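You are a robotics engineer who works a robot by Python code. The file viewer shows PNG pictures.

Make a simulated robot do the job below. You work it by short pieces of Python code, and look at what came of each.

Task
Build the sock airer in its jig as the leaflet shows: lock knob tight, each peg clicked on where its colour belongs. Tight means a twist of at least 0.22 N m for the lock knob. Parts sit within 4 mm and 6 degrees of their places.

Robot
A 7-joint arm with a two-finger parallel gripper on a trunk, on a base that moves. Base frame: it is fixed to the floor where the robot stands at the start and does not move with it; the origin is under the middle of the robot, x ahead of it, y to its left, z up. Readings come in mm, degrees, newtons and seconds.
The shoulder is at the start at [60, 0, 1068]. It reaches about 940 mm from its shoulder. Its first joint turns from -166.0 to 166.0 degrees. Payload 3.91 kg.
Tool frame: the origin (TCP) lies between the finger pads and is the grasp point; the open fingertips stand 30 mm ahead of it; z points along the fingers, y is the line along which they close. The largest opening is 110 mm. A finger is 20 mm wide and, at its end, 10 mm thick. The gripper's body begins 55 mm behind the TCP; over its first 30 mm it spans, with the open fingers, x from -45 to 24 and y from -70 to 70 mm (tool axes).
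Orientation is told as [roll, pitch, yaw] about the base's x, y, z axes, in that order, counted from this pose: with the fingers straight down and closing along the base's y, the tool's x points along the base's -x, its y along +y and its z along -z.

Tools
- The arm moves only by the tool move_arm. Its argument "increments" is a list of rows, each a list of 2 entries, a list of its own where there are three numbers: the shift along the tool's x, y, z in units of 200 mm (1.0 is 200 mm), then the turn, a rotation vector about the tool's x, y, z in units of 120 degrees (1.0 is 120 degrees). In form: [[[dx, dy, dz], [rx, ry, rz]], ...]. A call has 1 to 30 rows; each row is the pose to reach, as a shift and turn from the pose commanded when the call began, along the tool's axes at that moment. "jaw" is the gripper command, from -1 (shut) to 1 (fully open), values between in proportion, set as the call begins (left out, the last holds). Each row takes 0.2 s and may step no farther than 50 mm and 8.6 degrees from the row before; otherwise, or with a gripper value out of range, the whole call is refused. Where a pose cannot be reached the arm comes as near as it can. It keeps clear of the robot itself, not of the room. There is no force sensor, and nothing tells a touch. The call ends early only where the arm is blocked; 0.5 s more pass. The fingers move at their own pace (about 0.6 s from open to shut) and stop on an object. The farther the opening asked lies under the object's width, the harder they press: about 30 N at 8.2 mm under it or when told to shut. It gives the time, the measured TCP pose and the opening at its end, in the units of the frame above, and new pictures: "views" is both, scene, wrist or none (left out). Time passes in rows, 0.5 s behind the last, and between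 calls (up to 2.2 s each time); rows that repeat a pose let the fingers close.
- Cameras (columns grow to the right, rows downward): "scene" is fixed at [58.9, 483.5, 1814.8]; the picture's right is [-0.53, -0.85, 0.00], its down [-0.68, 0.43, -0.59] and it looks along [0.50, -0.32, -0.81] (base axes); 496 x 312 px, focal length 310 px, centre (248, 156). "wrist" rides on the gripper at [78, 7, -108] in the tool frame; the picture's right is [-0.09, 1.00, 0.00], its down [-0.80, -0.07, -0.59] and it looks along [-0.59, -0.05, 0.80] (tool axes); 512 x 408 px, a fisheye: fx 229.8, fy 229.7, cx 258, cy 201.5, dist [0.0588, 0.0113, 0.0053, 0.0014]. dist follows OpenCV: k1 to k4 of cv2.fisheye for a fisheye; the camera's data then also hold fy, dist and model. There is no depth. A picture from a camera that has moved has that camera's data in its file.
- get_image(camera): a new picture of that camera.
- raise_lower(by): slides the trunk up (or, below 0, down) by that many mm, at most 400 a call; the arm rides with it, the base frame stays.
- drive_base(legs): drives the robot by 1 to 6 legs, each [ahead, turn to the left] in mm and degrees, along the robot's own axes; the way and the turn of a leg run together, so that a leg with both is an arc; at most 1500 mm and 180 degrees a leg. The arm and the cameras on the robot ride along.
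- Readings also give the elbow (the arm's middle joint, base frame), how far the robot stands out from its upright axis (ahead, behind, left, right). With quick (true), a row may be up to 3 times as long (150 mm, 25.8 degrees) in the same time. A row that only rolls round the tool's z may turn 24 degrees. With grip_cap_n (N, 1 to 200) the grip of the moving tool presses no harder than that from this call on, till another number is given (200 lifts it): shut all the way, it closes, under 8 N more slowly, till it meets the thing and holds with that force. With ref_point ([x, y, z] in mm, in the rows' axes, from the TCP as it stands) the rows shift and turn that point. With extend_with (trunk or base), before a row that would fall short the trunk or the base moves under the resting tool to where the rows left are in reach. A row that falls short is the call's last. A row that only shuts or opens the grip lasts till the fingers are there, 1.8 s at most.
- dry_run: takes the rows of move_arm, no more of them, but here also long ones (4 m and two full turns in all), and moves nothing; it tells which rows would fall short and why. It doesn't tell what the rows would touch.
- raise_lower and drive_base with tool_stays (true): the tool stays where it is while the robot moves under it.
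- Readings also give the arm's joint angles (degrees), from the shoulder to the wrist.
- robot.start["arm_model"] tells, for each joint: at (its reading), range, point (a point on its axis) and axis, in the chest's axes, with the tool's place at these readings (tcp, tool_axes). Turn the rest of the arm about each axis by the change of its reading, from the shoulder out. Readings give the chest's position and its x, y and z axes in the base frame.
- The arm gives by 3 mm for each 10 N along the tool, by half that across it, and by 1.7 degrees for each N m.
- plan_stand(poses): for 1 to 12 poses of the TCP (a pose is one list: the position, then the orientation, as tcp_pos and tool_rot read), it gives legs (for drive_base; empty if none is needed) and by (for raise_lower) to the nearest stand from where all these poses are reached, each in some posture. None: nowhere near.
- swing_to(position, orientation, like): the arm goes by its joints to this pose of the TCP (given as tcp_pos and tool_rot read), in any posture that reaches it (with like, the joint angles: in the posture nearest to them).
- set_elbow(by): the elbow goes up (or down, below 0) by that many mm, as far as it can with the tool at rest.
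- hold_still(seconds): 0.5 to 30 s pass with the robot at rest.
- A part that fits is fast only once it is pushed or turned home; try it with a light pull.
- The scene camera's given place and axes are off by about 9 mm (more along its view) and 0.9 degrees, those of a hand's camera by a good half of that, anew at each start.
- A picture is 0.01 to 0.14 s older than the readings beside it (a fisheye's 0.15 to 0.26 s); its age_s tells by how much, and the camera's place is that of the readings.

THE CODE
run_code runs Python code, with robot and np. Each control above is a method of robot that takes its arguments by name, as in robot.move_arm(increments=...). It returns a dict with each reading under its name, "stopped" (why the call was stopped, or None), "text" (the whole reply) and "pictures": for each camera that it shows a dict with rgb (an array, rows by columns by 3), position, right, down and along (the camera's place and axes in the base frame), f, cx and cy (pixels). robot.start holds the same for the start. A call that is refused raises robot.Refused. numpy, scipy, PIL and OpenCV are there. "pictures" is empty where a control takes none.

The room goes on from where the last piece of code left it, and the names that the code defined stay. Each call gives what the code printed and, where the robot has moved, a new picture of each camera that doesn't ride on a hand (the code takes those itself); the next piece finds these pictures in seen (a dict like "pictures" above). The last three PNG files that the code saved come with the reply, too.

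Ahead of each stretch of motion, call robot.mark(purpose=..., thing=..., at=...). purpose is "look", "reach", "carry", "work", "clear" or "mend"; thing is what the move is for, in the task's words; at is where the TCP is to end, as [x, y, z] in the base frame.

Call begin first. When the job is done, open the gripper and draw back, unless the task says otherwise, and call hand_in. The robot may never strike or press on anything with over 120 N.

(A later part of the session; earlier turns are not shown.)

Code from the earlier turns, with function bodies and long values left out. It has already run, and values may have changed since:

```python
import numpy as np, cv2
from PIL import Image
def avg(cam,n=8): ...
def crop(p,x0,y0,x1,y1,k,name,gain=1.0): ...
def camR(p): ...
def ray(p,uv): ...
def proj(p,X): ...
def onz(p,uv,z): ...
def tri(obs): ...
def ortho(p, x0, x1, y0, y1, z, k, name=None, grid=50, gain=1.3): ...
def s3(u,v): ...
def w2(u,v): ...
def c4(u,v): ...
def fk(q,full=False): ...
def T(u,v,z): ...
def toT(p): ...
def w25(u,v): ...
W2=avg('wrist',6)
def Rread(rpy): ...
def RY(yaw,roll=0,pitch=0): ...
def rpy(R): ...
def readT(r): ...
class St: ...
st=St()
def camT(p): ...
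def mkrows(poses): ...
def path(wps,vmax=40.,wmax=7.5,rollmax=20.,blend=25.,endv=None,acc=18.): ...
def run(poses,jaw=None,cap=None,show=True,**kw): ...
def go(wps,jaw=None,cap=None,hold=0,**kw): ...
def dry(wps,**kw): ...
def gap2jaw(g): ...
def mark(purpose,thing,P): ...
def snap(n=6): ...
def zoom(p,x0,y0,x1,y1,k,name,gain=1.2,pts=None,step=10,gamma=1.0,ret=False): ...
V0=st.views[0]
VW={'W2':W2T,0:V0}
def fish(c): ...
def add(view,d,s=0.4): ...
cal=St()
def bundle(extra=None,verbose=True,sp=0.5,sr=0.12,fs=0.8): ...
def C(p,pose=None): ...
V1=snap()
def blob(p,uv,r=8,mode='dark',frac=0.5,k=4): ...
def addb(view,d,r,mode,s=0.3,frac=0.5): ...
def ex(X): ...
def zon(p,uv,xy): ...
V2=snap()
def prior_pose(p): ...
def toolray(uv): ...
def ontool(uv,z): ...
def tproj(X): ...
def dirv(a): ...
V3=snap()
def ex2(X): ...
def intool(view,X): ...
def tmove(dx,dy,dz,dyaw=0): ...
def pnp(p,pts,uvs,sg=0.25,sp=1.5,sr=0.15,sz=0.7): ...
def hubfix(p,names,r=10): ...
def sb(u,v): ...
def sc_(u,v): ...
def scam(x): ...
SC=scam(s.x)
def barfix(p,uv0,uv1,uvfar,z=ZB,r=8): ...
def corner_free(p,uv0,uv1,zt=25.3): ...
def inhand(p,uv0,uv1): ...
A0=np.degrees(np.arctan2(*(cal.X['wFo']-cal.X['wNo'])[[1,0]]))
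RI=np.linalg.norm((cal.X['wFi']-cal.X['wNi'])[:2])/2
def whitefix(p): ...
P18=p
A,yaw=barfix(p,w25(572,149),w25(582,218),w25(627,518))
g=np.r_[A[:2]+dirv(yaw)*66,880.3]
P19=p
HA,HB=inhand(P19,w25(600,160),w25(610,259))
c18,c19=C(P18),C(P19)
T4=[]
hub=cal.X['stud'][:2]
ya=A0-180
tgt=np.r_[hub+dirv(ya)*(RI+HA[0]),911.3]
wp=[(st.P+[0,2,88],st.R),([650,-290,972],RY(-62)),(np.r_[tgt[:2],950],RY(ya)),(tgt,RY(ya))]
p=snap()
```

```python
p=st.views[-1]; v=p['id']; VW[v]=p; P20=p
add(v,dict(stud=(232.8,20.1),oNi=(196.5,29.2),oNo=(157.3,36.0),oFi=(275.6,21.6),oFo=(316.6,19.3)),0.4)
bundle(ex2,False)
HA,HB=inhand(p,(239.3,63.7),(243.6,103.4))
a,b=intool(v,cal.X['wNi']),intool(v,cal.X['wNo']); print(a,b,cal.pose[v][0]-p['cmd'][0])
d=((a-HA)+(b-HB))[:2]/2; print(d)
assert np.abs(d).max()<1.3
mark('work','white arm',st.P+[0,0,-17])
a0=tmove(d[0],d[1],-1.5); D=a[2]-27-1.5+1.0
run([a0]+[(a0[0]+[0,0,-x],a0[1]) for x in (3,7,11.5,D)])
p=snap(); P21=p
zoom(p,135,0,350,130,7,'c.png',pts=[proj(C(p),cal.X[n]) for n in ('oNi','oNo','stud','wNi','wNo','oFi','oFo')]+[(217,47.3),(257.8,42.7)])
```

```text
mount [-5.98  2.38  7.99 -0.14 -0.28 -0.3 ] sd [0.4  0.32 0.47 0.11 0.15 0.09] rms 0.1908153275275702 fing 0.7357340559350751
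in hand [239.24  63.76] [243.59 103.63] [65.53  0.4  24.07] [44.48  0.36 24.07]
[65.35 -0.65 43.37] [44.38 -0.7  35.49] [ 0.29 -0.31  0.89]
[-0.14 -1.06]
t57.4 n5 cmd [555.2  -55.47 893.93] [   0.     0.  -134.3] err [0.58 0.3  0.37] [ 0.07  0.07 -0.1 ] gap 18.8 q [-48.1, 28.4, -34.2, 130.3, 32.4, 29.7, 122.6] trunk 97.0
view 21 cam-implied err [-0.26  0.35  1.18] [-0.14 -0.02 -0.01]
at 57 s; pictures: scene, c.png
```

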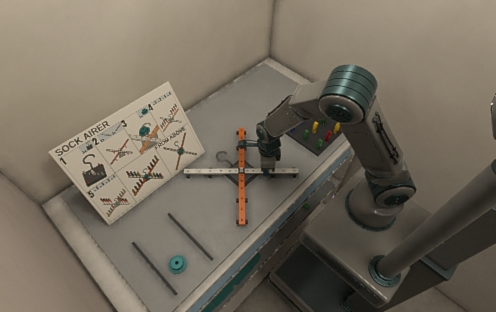

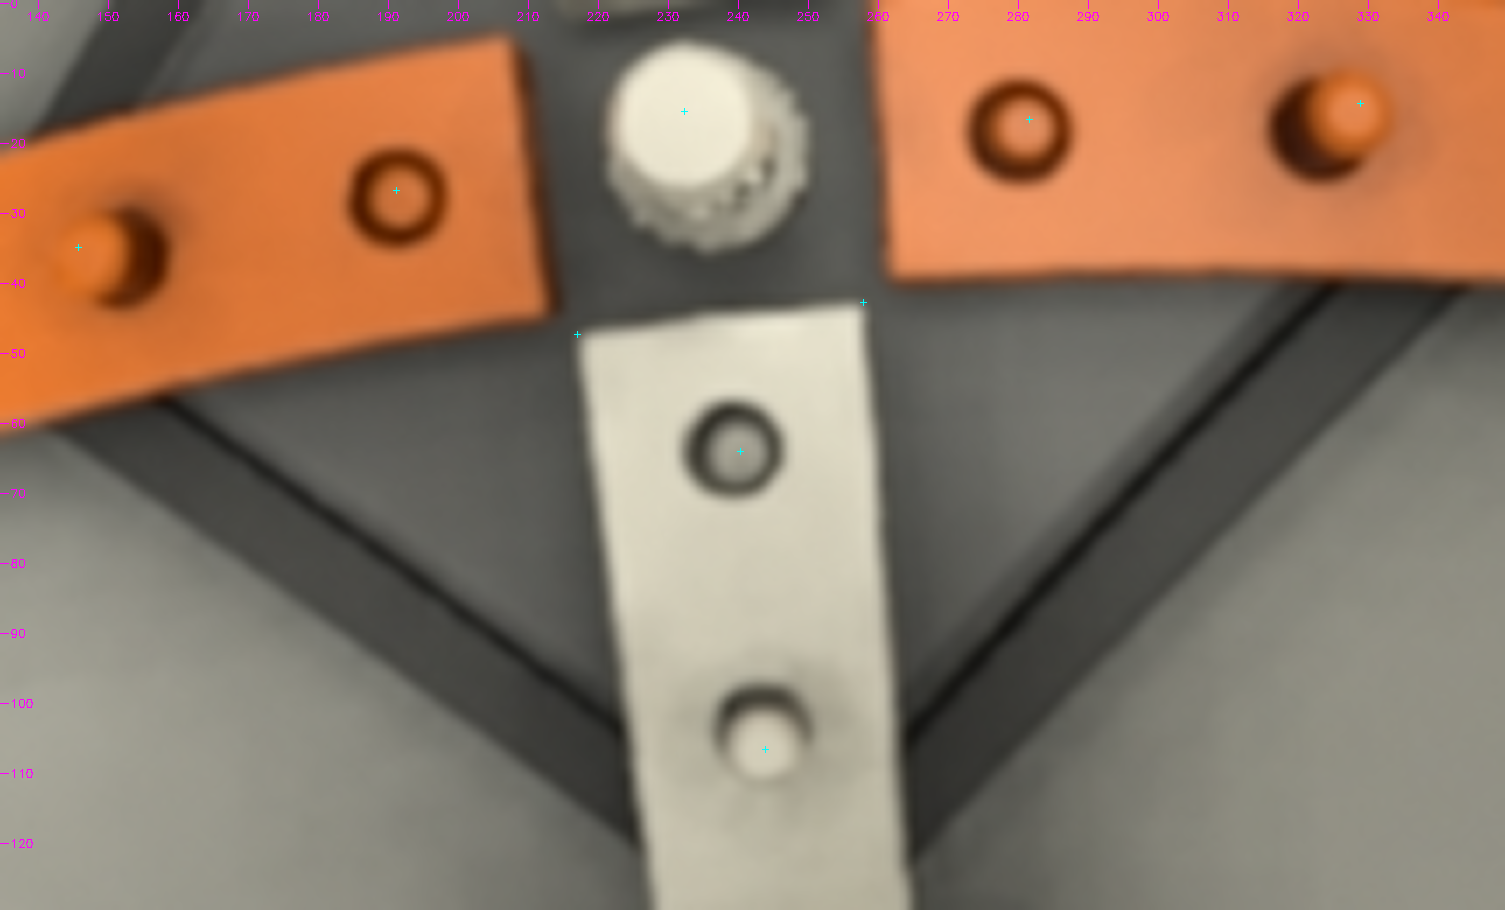

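```python
zoom(st.views[15],445,120,512,160,20,'a.png',1.15)
zoom(V0,425,185,512,360,7,'b.png',1.15)
zoom(W2,425,235,512,345,11,'c.png',1.15)
```

```text
at 57 s; pictures: a.png, b.png, c.png
```

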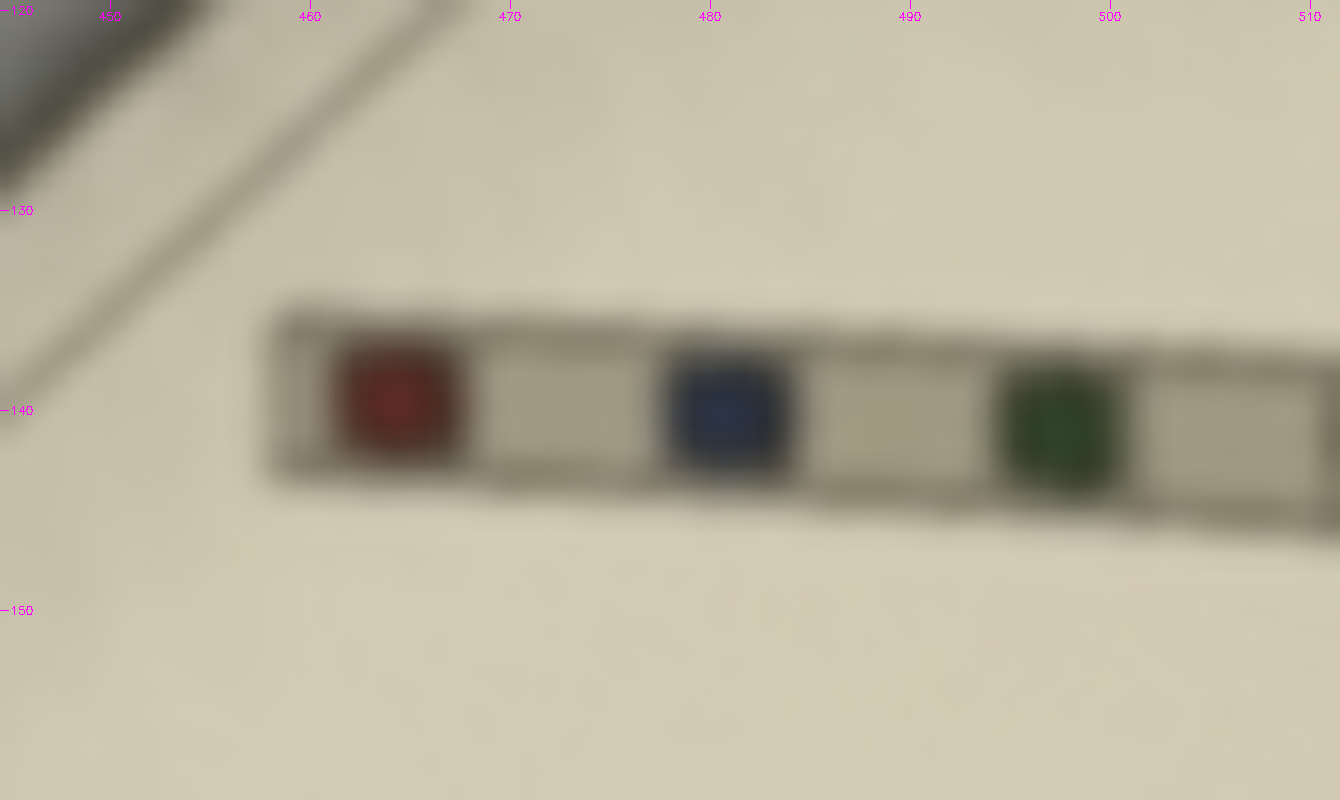

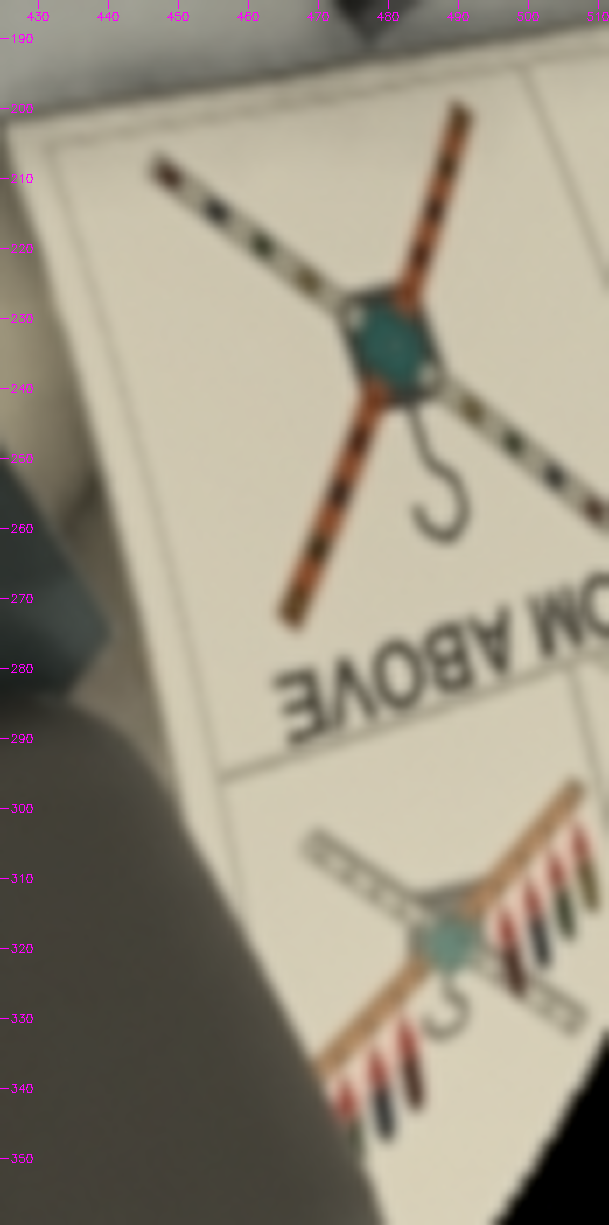

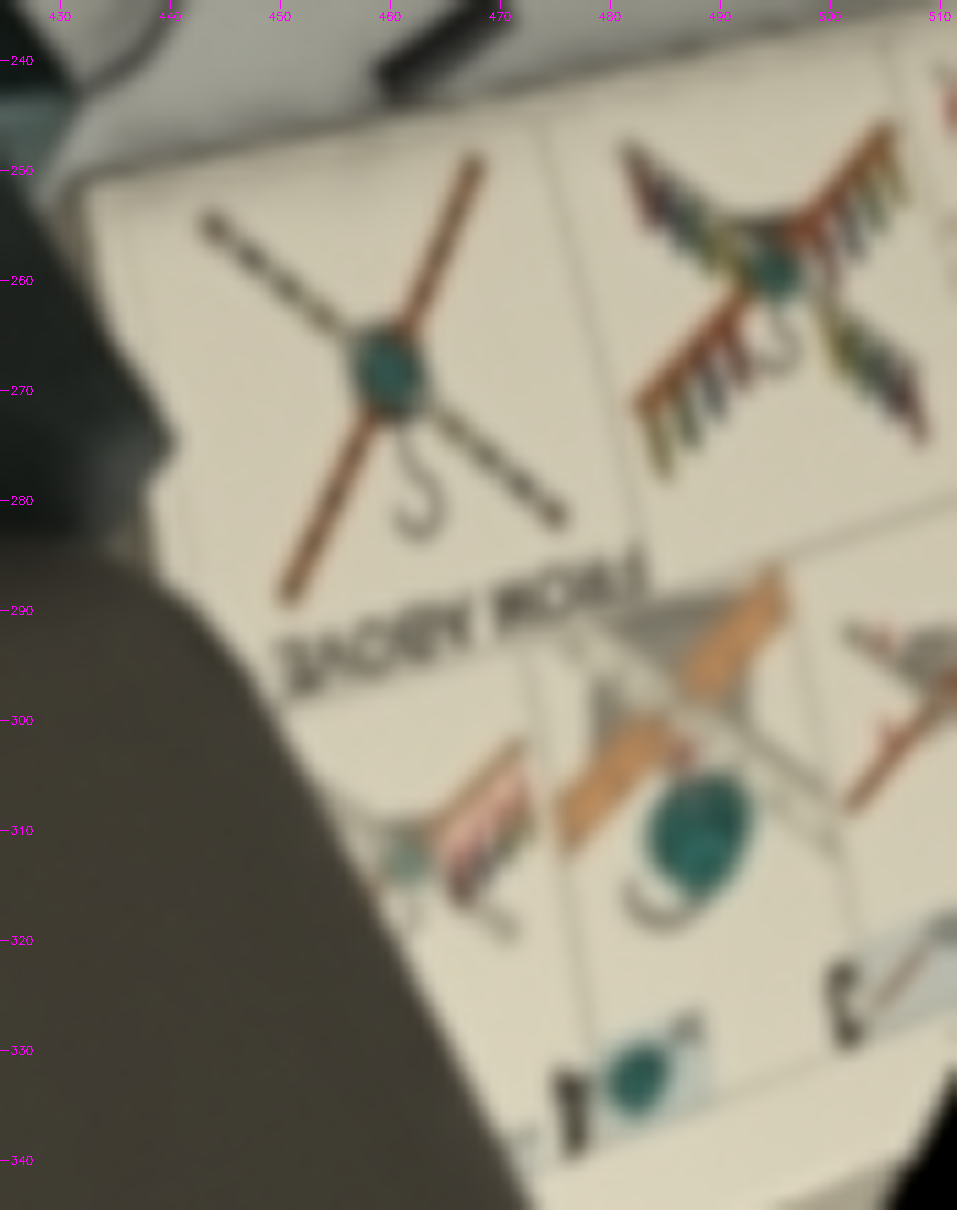

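```python
def sa(u,v): return (45+(u-3.5)/8,75+(v-3.5)/8)
def onplane(p,uv,X0,n):
    o,d=ray(p,uv); return o+d*((X0-o)@n)/(d@n)
lc=tri([(C(V0),w25(1062,508)),(C(V1),w25(1122,557)),(C(V2),w25(1167,607)),(C(st.views[15]),w25(1043,386))]); print(lc); lc=lc[0]
bl=onz(SC,sa(515,1203),lc[2]); print('bl',bl)
e1=(bl-lc)/np.linalg.norm(bl-lc)
tr=onplane(SC,sa(985,48),lc,e1); tl=onplane(SC,sa(24,615),bl,e1); print(tr,tl)
e2=((tr-lc)+(tl-bl))/2; H=np.linalg.norm(e2); e2/=H; Wd=np.linalg.norm(bl-lc); print(Wd,H,np.degrees(np.arcsin(e2[2])))
nl=np.cross(e2,e1); print(nl)
for n,uv in dict(above=(1085,608),final=(812,812),five=(575,1030),four=(1008,355),icons4=(940,190),icons5=(480,870)).items(): print(n,onplane(SC,sa(*uv),lc,nl))
def leaf(p,a0,a1,b0,b1,k,name=None,gain=1.2):
    # a: from the left edge, b: from the bottom edge
    A,B=np.meshgrid(np.arange(a0,a1,1/k),np.arange(b1,b0,-1/k))
    Xw=bl-A[...,None]*e1+B[...,None]*e2
    uv=proj(p,Xw).astype(np.float32)
    im=cv2.remap(p['rgb'].astype(np.float32),uv[...,0],uv[...,1],cv2.INTER_LANCZOS4)
    im=np.clip(im*gain,0,255).astype(np.uint8)
    if name: Image.fromarray(im).save(name)
    return im
leaf(SC,0,Wd,0,H,3,'a.png',1.4);
```

```text
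(array([784.93,  38.64, 855.61]), [array([ 0.4, -0.8]), array([0.2, 0.3]), array([-0.8,  0.1]), array([0.3, 0.7])])
bl [779.53 459.16 855.61]
[ 935.26   40.57 1118.17] [ 975.78  461.68 1074.59]
420.5613987037149 296.6506102825285 54.25419534872415
[-0.81 -0.01  0.58]
above [821.05 121.07 907.26]
final [817.65 273.05 905.25]
five [806.52 401.1  892.07]
four [ 889.41   90.82 1001.68]
icons4 [ 934.     79.1  1063.42]
icons5 [852.36 392.56 955.59]
at 57 s; pictures: a.png
```

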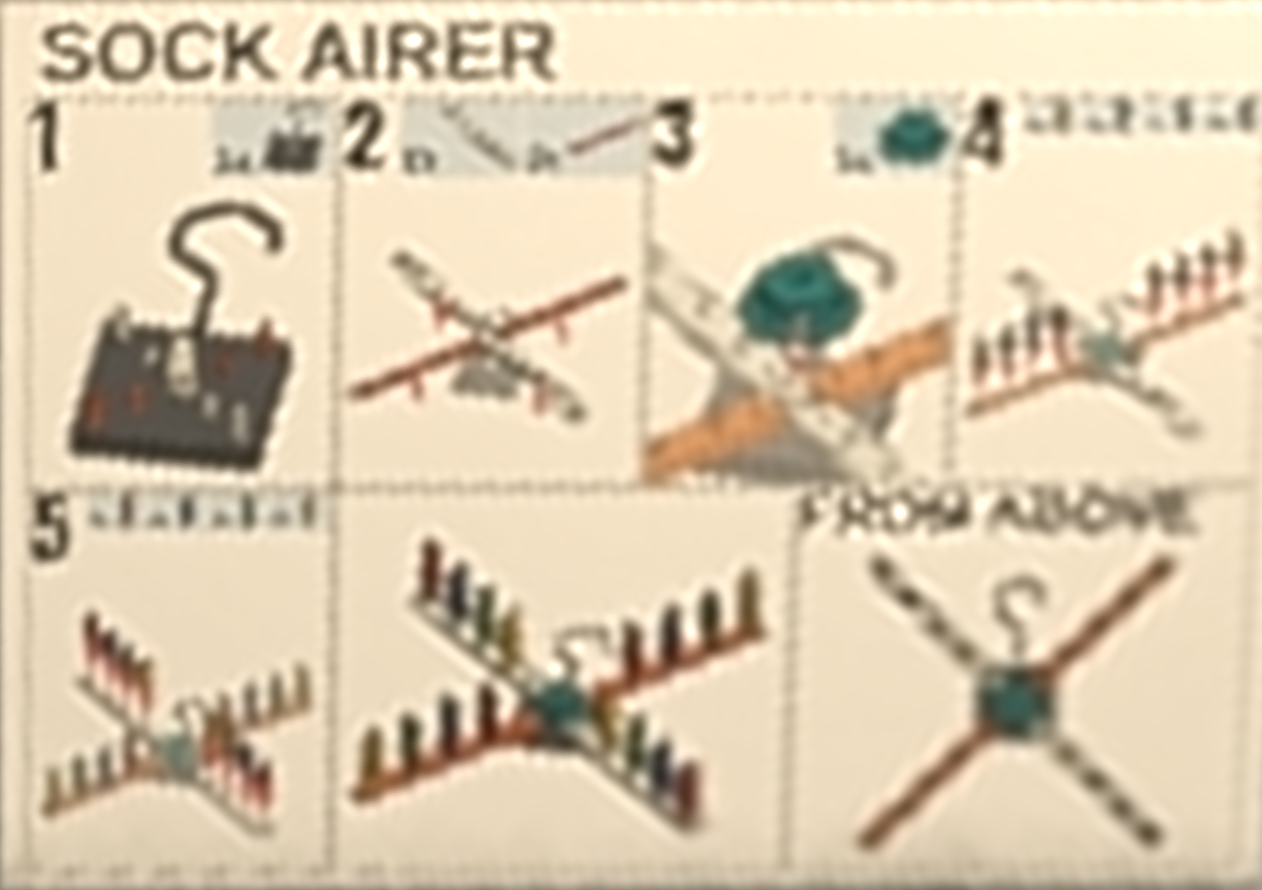

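```python
mark('clear','white arm',st.P+[0,0,45])
run([(st.P+[0,0,1.0],st.R)],jaw=gap2jaw(42))
hov=np.array([517,381,945])
wp=[(st.P+[0,0,50],st.R),([540,160,975],RY(-50)),([519,368,962],RY(30)),(hov,RY(30))]
dry(wp,wmax=8.3)
mark('reach','lock knob',[517,381,893])
go(wp,jaw=gap2jaw(60),wmax=8.3)
p=snap(); PK=p; crop(p,0,0,512,408,2.5,'a.png',1.2)
zoom(p,190,85,310,205,9,'b.png',1.5,gamma=0.8)
zoom(V3,470,190,512,245,18,'c.png',1.5,gamma=0.8)
```

```text
t58.2 n1 cmd [555.2  -55.47 894.93] [   0.     0.  -134.3] err [-0.82  0.03  0.57] [ 0.07  0.07 -0.  ] gap 42.1 q [-48.3, 28.2, -34.3, 130.3, 32.3, 29.8, 122.7] trunk 97.0
23
every row is in reach
t63.3 n23 cmd [517. 381. 945.] [ 0.  0. 30.] err [ 1.31 -0.14  0.4 ] [-0.1   0.17 -0.1 ] gap 59.9 q [-58.4, 49.9, 3.4, 68.7, -2.9, 61.7, 31.8] trunk 97.0
view 22 cam-implied err [ 0.31 -1.06 -0.91] [-0.23  0.15  0.05]
at 63 s; pictures: scene, a.png, b.png, c.png
```

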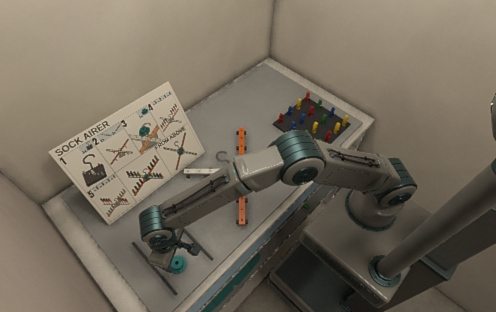

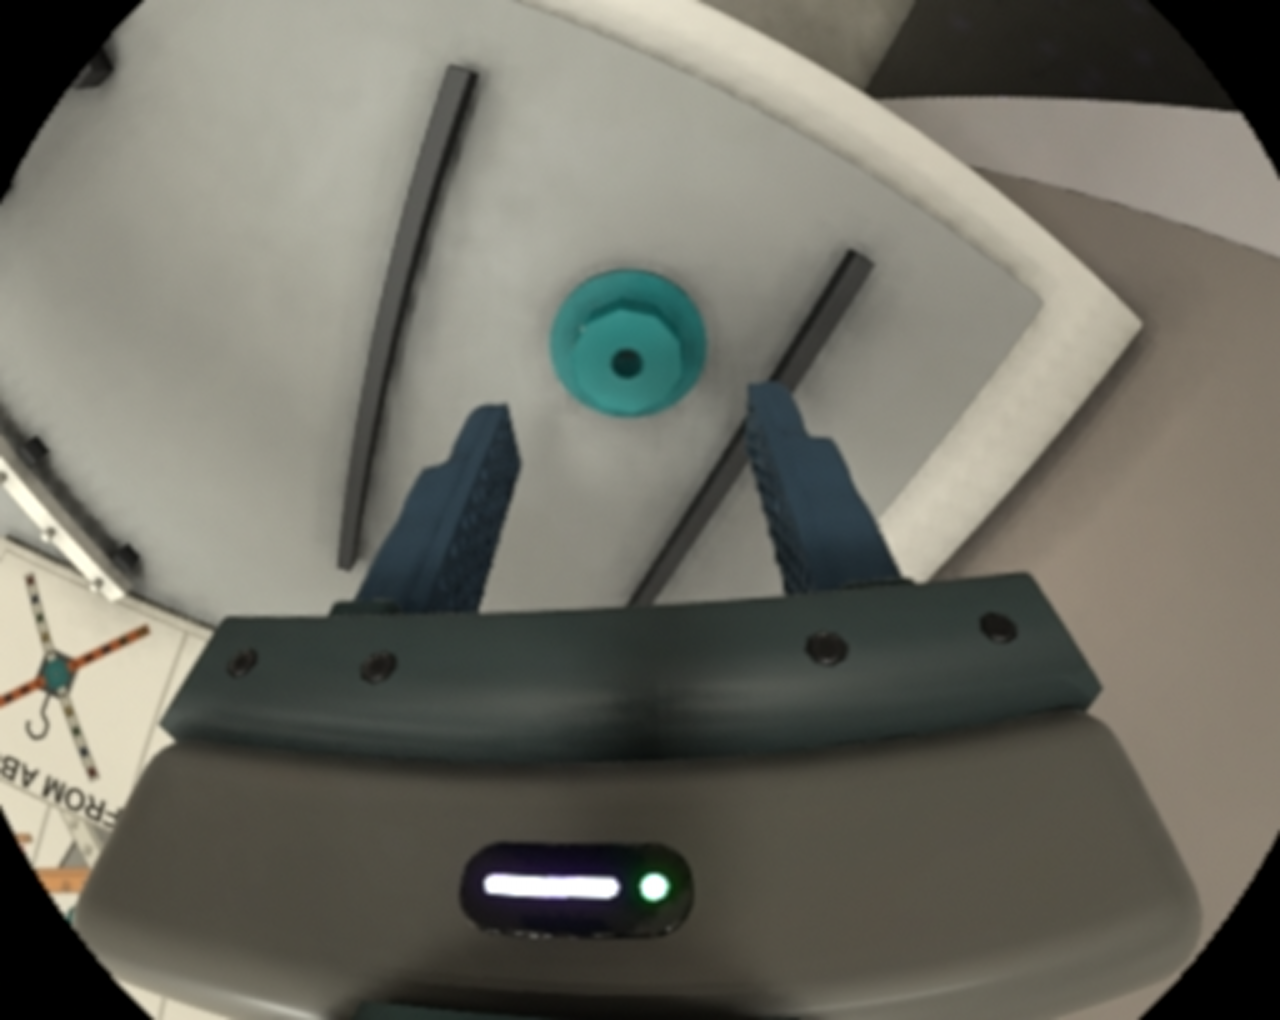

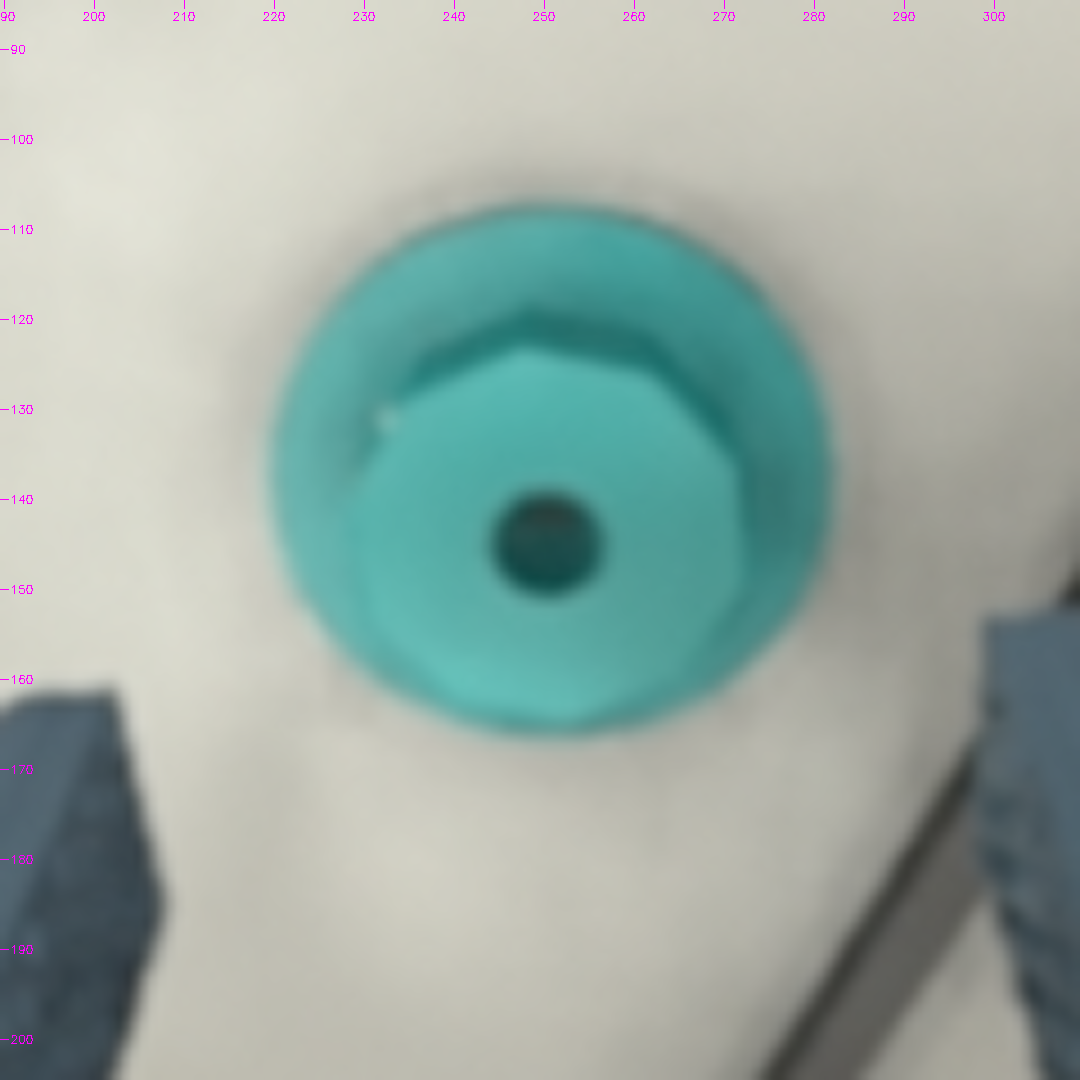

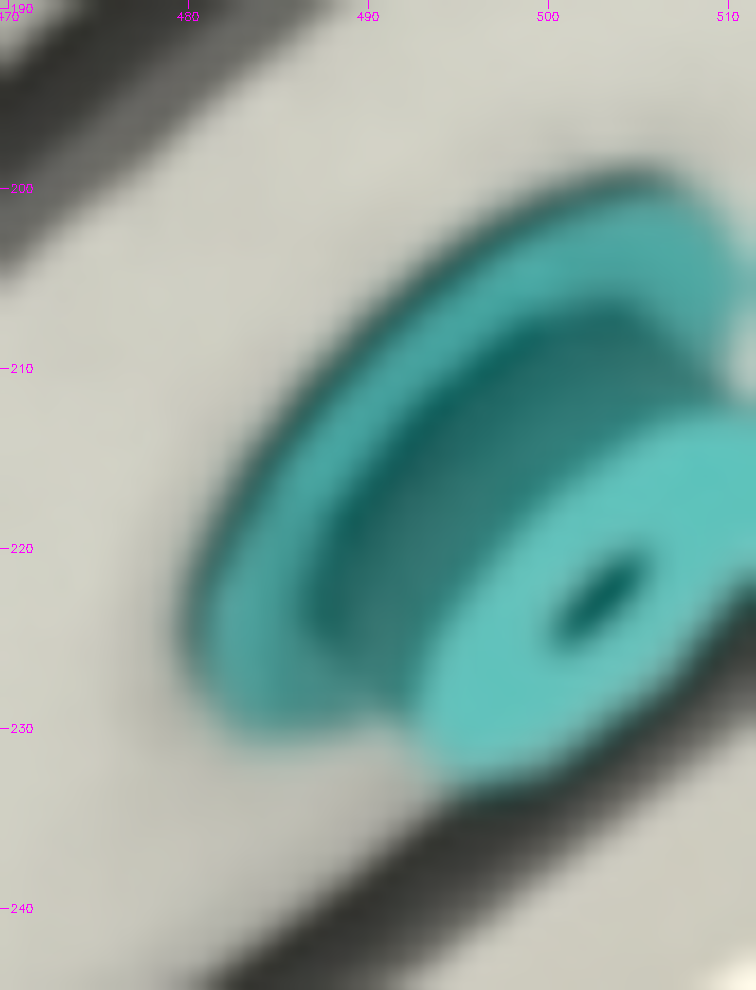

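```python
ck=C(PK)
hc,hd=blob(PK,(250.4,145.1),10,'dark',0.5); print(hc,hd)
KT,e=tri([(ck,hc),(C(V3),(503.0,222.9)),(SC,s3(531,789))]); print(KT,e)
KT2,e=tri([(ck,hc),(C(V3),(503.0,222.9))]); print(KT2,e)
for uv in [(247.8,122.8),(261.8,126),(271.5,136.5),(272.8,149.5),(253,165)]:
    X_=onz(ck,uv,KT2[2])-KT2; print(np.hypot(*X_[:2]),np.degrees(np.arctan2(X_[1],X_[0])))
vx=onz(ck,(247.8,122.8),KT2[2]); print('grip base',zon(ck,(248.3,118.3),vx[:2]))
print('flange centre',zon(ck,(250.8,136.8),KT2[:2]), [np.linalg.norm((onz(ck,uv,853)-KT2)[:2]) for uv in [(219.5,137),(282.3,137),(250.5,167)]], np.linalg.norm((onz(ck,(250.5,106.6),849)-KT2)[:2]))
print('V3 flange', zon(C(V3),(495.3,215.3),KT2[:2]))
print('hole dia',hd/229.8*np.linalg.norm(KT2-ck['position']))
im=ortho(ck,KT2[0]-32,KT2[0]+32,KT2[1]-32,KT2[1]+32,KT2[2],14,None,grid=0,gain=1.0).astype(float)
g=im[...,1]; g=np.clip((g-70)*3.2,0,255); Image.fromarray(g.astype(np.uint8)).save('a.png')
```

```text
[250.37 144.97] 11.87481703351337
[519.1  379.86 868.48] [array([ 0.3, -0.7]), array([ 0.1, -0.2]), array([-0.2, -0.2])]
[519.53 379.77 868.72] [array([-0. , -0.2]), array([-0. ,  0.1])]
18.942502344157433 -149.54402798598744
18.63485660293646 175.43747507114128
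18.640208715563006 138.31333907469627
19.020058771824687 102.46490226607064
18.889651551387573 31.15772476570596
grip base [503.21 370.12 855.92]
flange centre [519.56 379.67 849.98] [np.float64(27.742234964601742), np.float64(27.7315460013155), np.float64(29.1100817766937)] 27.26170489396542
V3 flange [519.51 379.76 852.24]
hole dia 9.881210158680148
at 63 s; pictures: a.png
```

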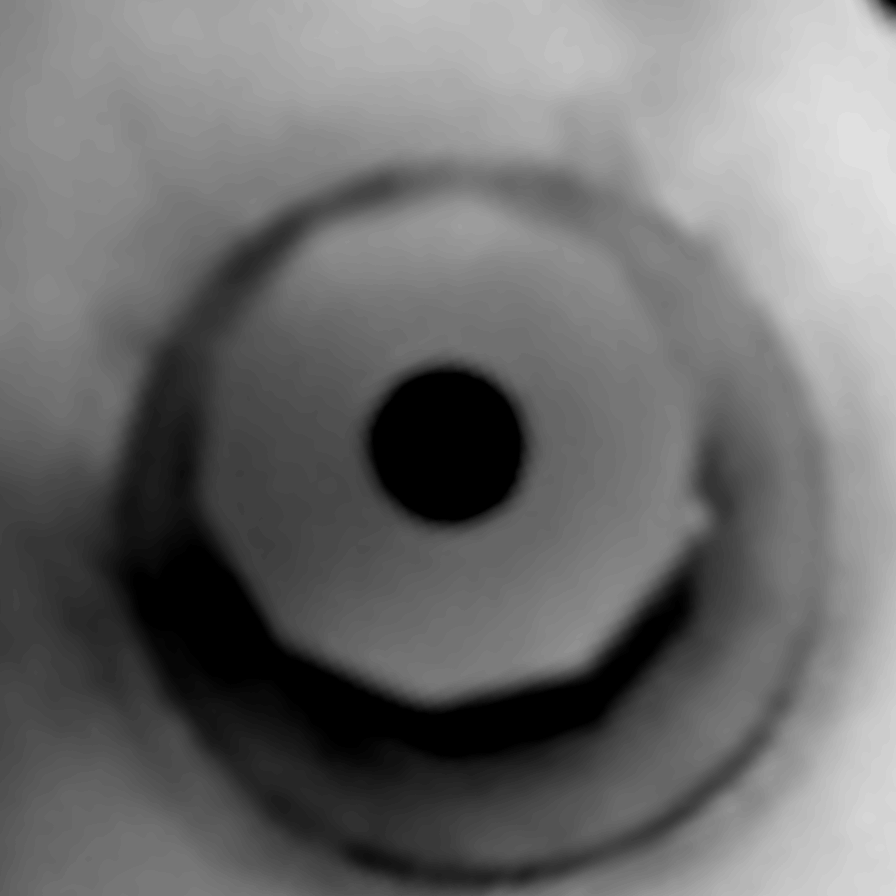

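```python
g=np.array([519.2,380.2,887.2])
go([(g+[0,0,22],RY(30.8)),(g,RY(30.8))],jaw=gap2jaw(52),endv=6,blend=8)
run([(st.P,st.R)],jaw=-1,cap=12)
p=snap(); PK1=p; crop(p,0,0,512,408,2.5,'a.png',1.2)
zoom(p,190,115,315,240,9,'b.png',1.5,gamma=0.8)
hc,hd=blob(p,(253,185),14,'dark',0.5); print(hc,hd)
for z in (18,19,20): print(ontool(hc,z))
```

```text
t64.4 n4 cmd [519.2 380.2 887.2] [ 0.   0.  30.8] err [ 0.4   0.03 -1.2 ] [-0.22 -0.02 -0.3 ] gap 51.8 q [-58.2, 54.3, 3.4, 70.4, -3.3, 55.5, 31.4] trunk 97.0
t65.6 n1 cmd [519.2 380.2 887.2] [ 0.   0.  30.8] err [ 0.08  0.42 -1.1 ] [-0.19  0.12  0.1 ] gap 37.6 q [-58.2, 54.3, 3.4, 70.3, -3.4, 55.6, 31.2] trunk 97.0
view 23 cam-implied err [ 0.96 -1.37  0.22] [-0.18  0.07  0.07]
[251.05 179.92] 15.716503163191918
[ 0.14  0.15 18.  ]
[-0.46  0.06 19.  ]
[-1.07 -0.02 20.  ]
at 66 s; pictures: scene, a.png, b.png
```

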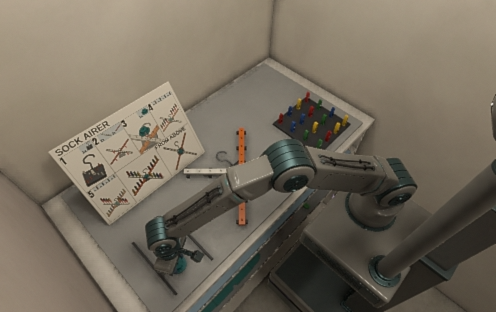

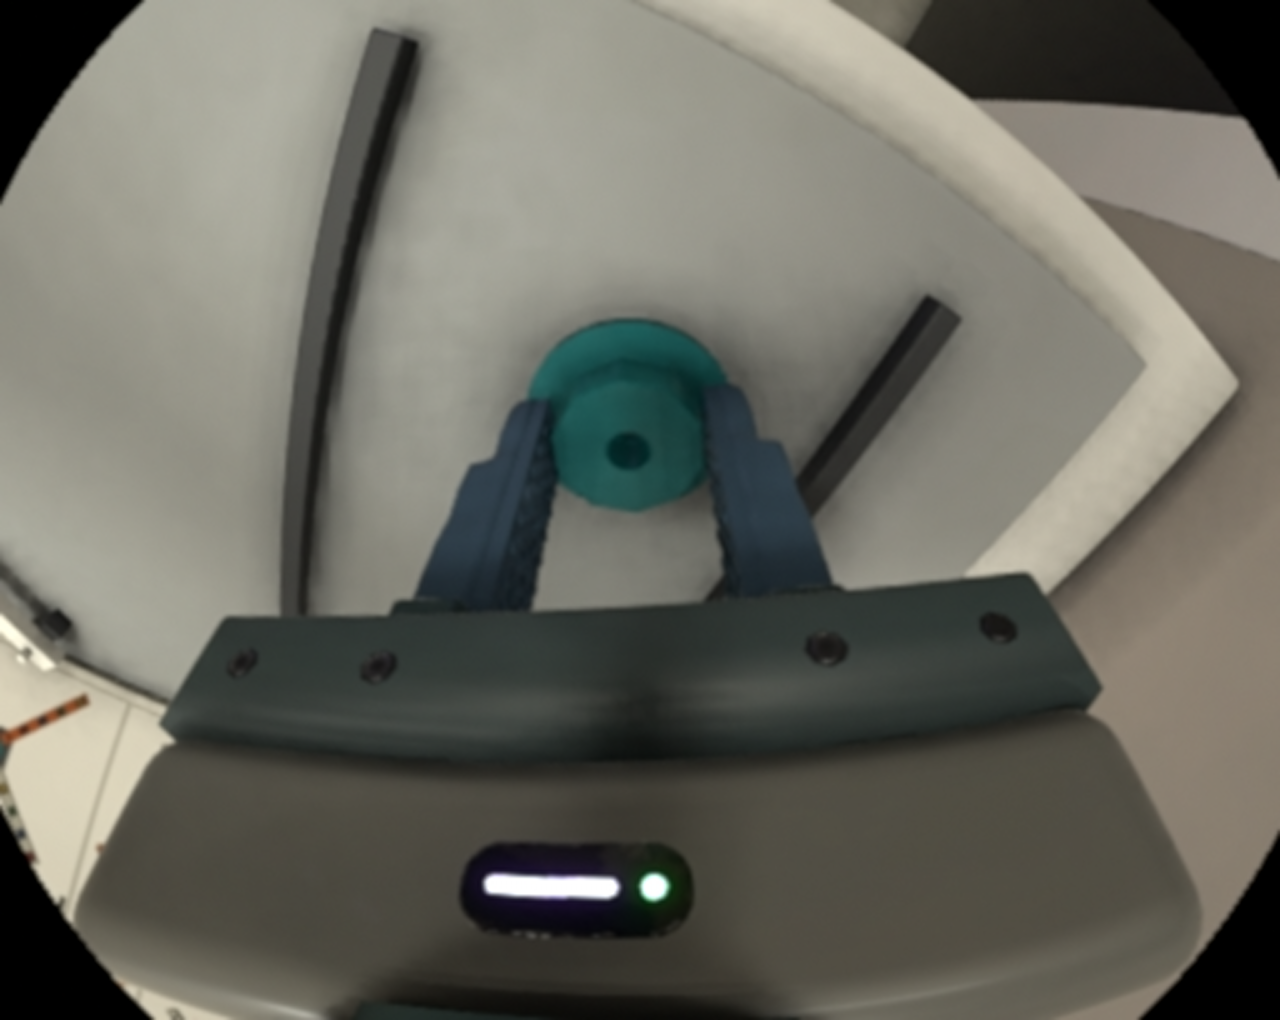

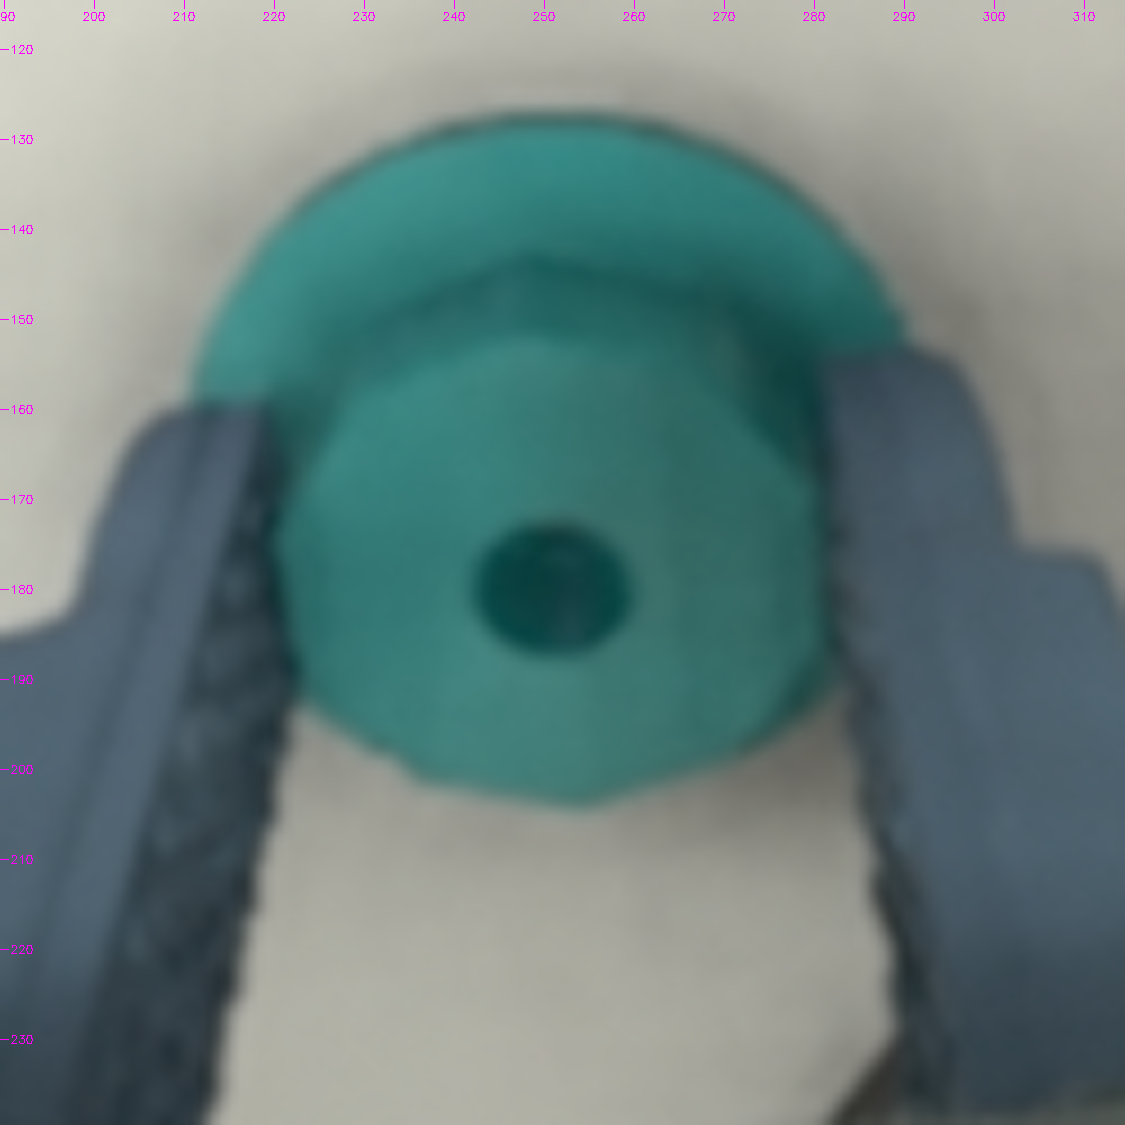

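```python
for z in (16,18,20): a,b=ontool((248.3,151.7),z),ontool((254.5,204.3),z); print(z,a,b,np.linalg.norm(a-b),(a+b)/2)
hub=cal.X['stud'][:2]; print(hub)
YK=180.
tgt=np.r_[hub,927.8]
wp=[(st.P+[0,0,60],RY(38)),([570,185,965],RY(110)),(tgt+[0,3,24],RY(YK)),(tgt,RY(YK))]
dry(wp,wmax=8.3)
mark('carry','lock knob',np.r_[hub,915])
go(wp,wmax=8.3,endv=8,blend=18)
p=snap(); PK2=p; crop(p,0,0,512,408,2.5,'a.png',1.2)
zoom(p,150,60,360,250,6,'b.png',1.2,pts=[proj(C(p),cal.X[n]) for n in ('oNo','stud','wNo','oFo','wFo')])
```

```text
16 [19.58  0.6  16.  ] [-16.85   0.67  16.  ] 36.43642875881211 [ 1.36  0.64 16.  ]
18 [18.69  0.45 18.  ] [-18.38   0.51  18.  ] 37.065688846922356 [ 0.15  0.48 18.  ]
20 [17.79  0.29 20.  ] [-19.91   0.36  20.  ] 37.694948935032606 [-1.06  0.32 20.  ]
[617.     6.52]
21
every row is in reach
t70.4 n22 cmd [617.     6.52 927.8 ] [  0.   0. 180.] err [ 0.26 -0.49 -0.2 ] [-0.1 -0.2 -0. ] gap 37.6 q [5.1, 32.5, 35.9, 114.7, -28.6, 41.6, -131.6] trunk 97.0
view 24 cam-implied err [ 0.66  0.16 -0.76] [-0.09 -0.18 -0.08]
at 70 s; pictures: scene, a.png, b.png
```

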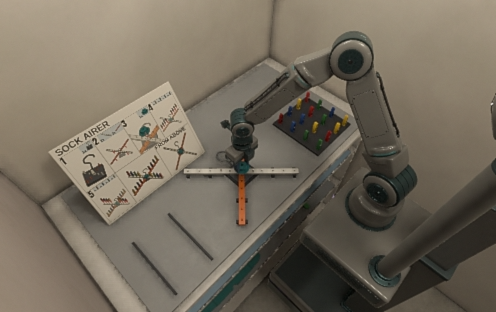

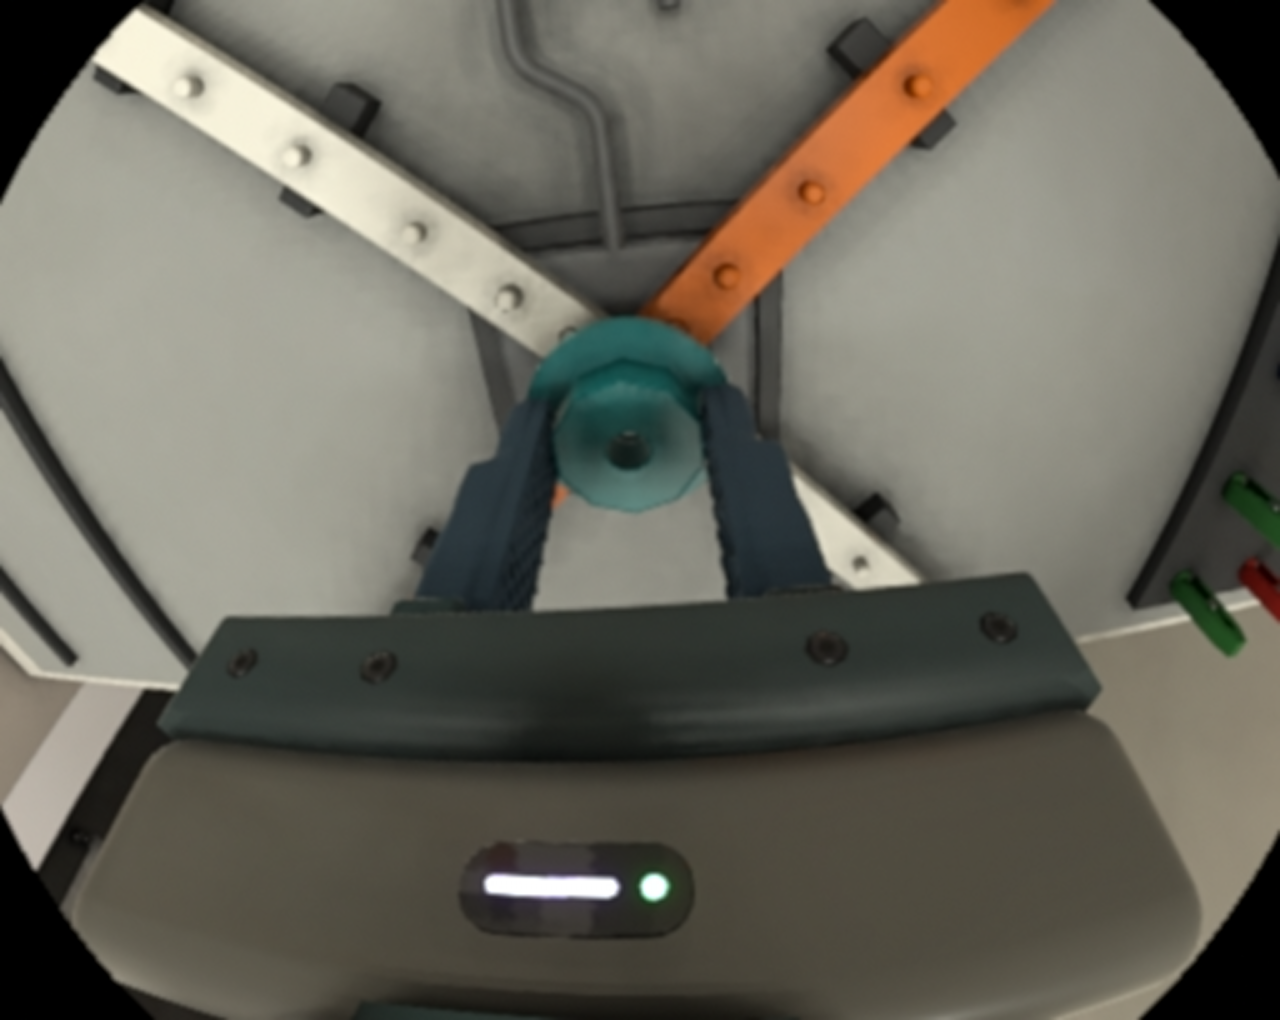

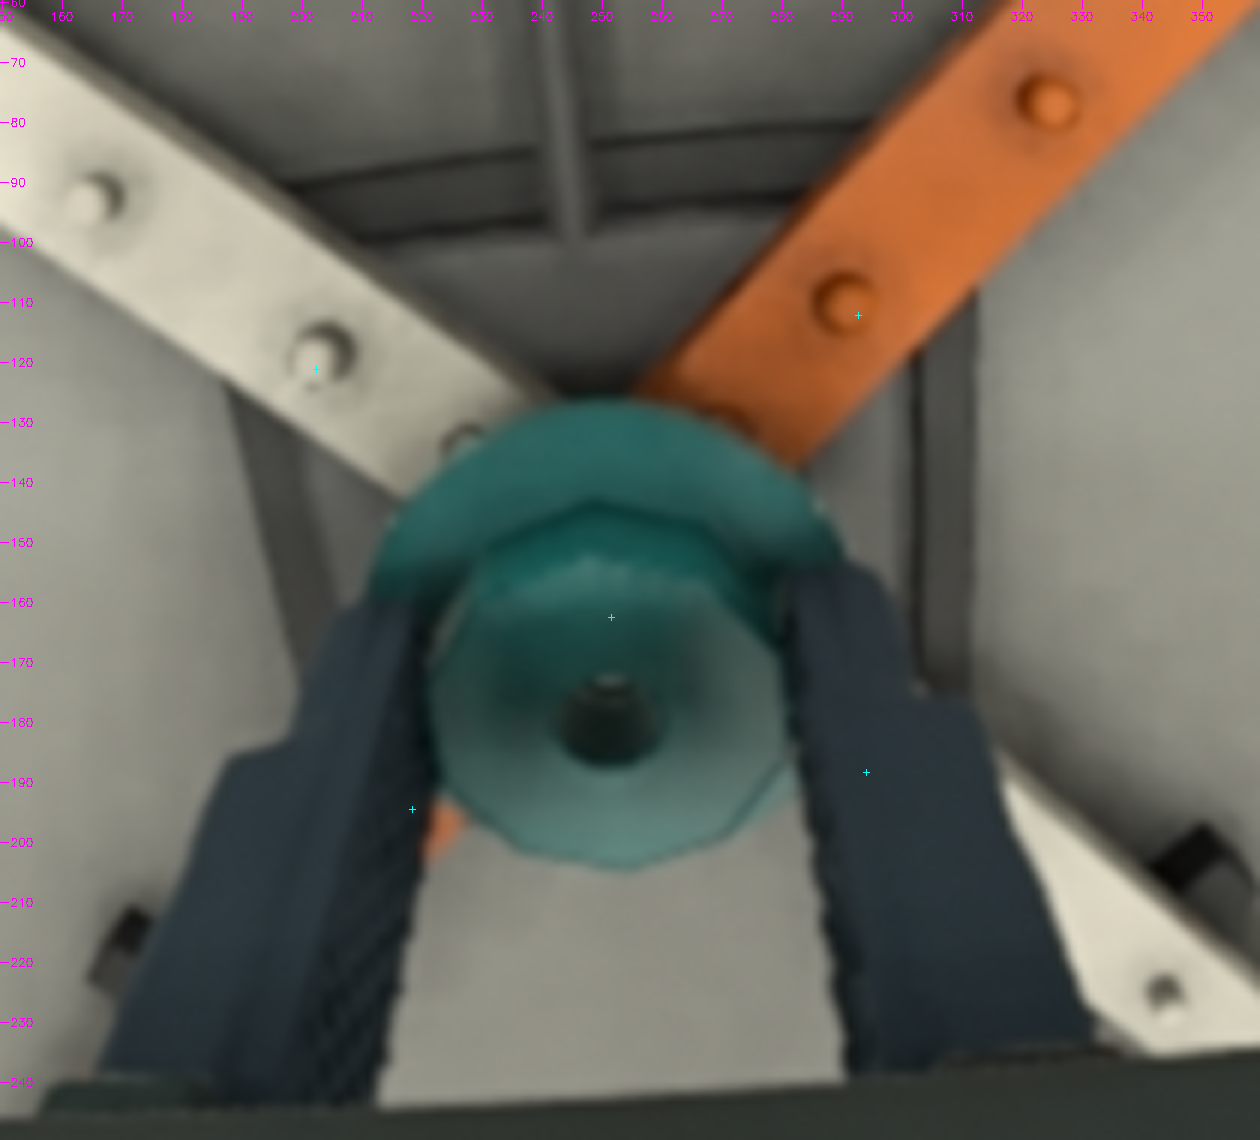

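```python
def tiles(items,name,cols=4):
    h=max(i.shape[0] for i in items); w=max(i.shape[1] for i in items); rows=-(-len(items)//cols)
    out=np.zeros((rows*(h+4),cols*(w+4),3),np.uint8)
    for k,i in enumerate(items): out[(k//cols)*(h+4):,(k%cols)*(w+4):][:i.shape[0],:i.shape[1]]=i
    Image.fromarray(out).save(name)
def patch(p,uv,r=12,k=16,pts=None,stretch=True,chan=None):
    x0,y0=int(round(uv[0]))-r,int(round(uv[1]))-r
    X,Y=np.meshgrid(x0+(np.arange(2*r*k)+.5)/k-.5,y0+(np.arange(2*r*k)+.5)/k-.5)
    im=cv2.remap(p['rgb'].astype(np.float32),X.astype(np.float32),Y.astype(np.float32),cv2.INTER_LANCZOS4)
    if stretch: lo,hi=np.percentile(im,0.5),im.max(); im=(im-lo)/(hi-lo)*255
    if chan is not None:
        g=im[...,chan]; g=(g-g.min())/(g.max()-g.min())*255; im=np.dstack([g]*3)
    im=np.ascontiguousarray(np.clip(im,0,255).astype(np.uint8))
    for u in range(-(-x0//5)*5,x0+2*r,5): c=int((u-x0+.5)*k); cv2.line(im,(c,0),(c,6),(255,0,255),1); cv2.putText(im,str(u),(c-12,18),0,0.38,(255,0,255),1)
    for v in range(-(-y0//5)*5,y0+2*r,5): c=int((v-y0+.5)*k); cv2.line(im,(0,c),(6,c),(255,0,255),1); cv2.putText(im,str(v),(8,c+4),0,0.38,(255,0,255),1)
    if pts is not None:
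        for u,v in np.array(pts).reshape(-1,2): cv2.circle(im,(int(round((u-x0+.5)*k-.5)),int(round((v-y0+.5)*k-.5))),1,(0,255,255),-1)
    return im
def circ(Xc,r,n=24): 
    a=np.linspace(0,2*np.pi,n,endpoint=False); return np.asarray(Xc)+r*np.stack([np.cos(a),np.sin(a),0*a],1)
c=C(PK2)
tiles([patch(PK2,uv,chan=0) for uv in [(203,119),(291,114),(165,92),(324,76),(118,62),(367,34),(75,34),(344,226)]],'a.png')
```

```text
at 70 s; pictures: a.png
```

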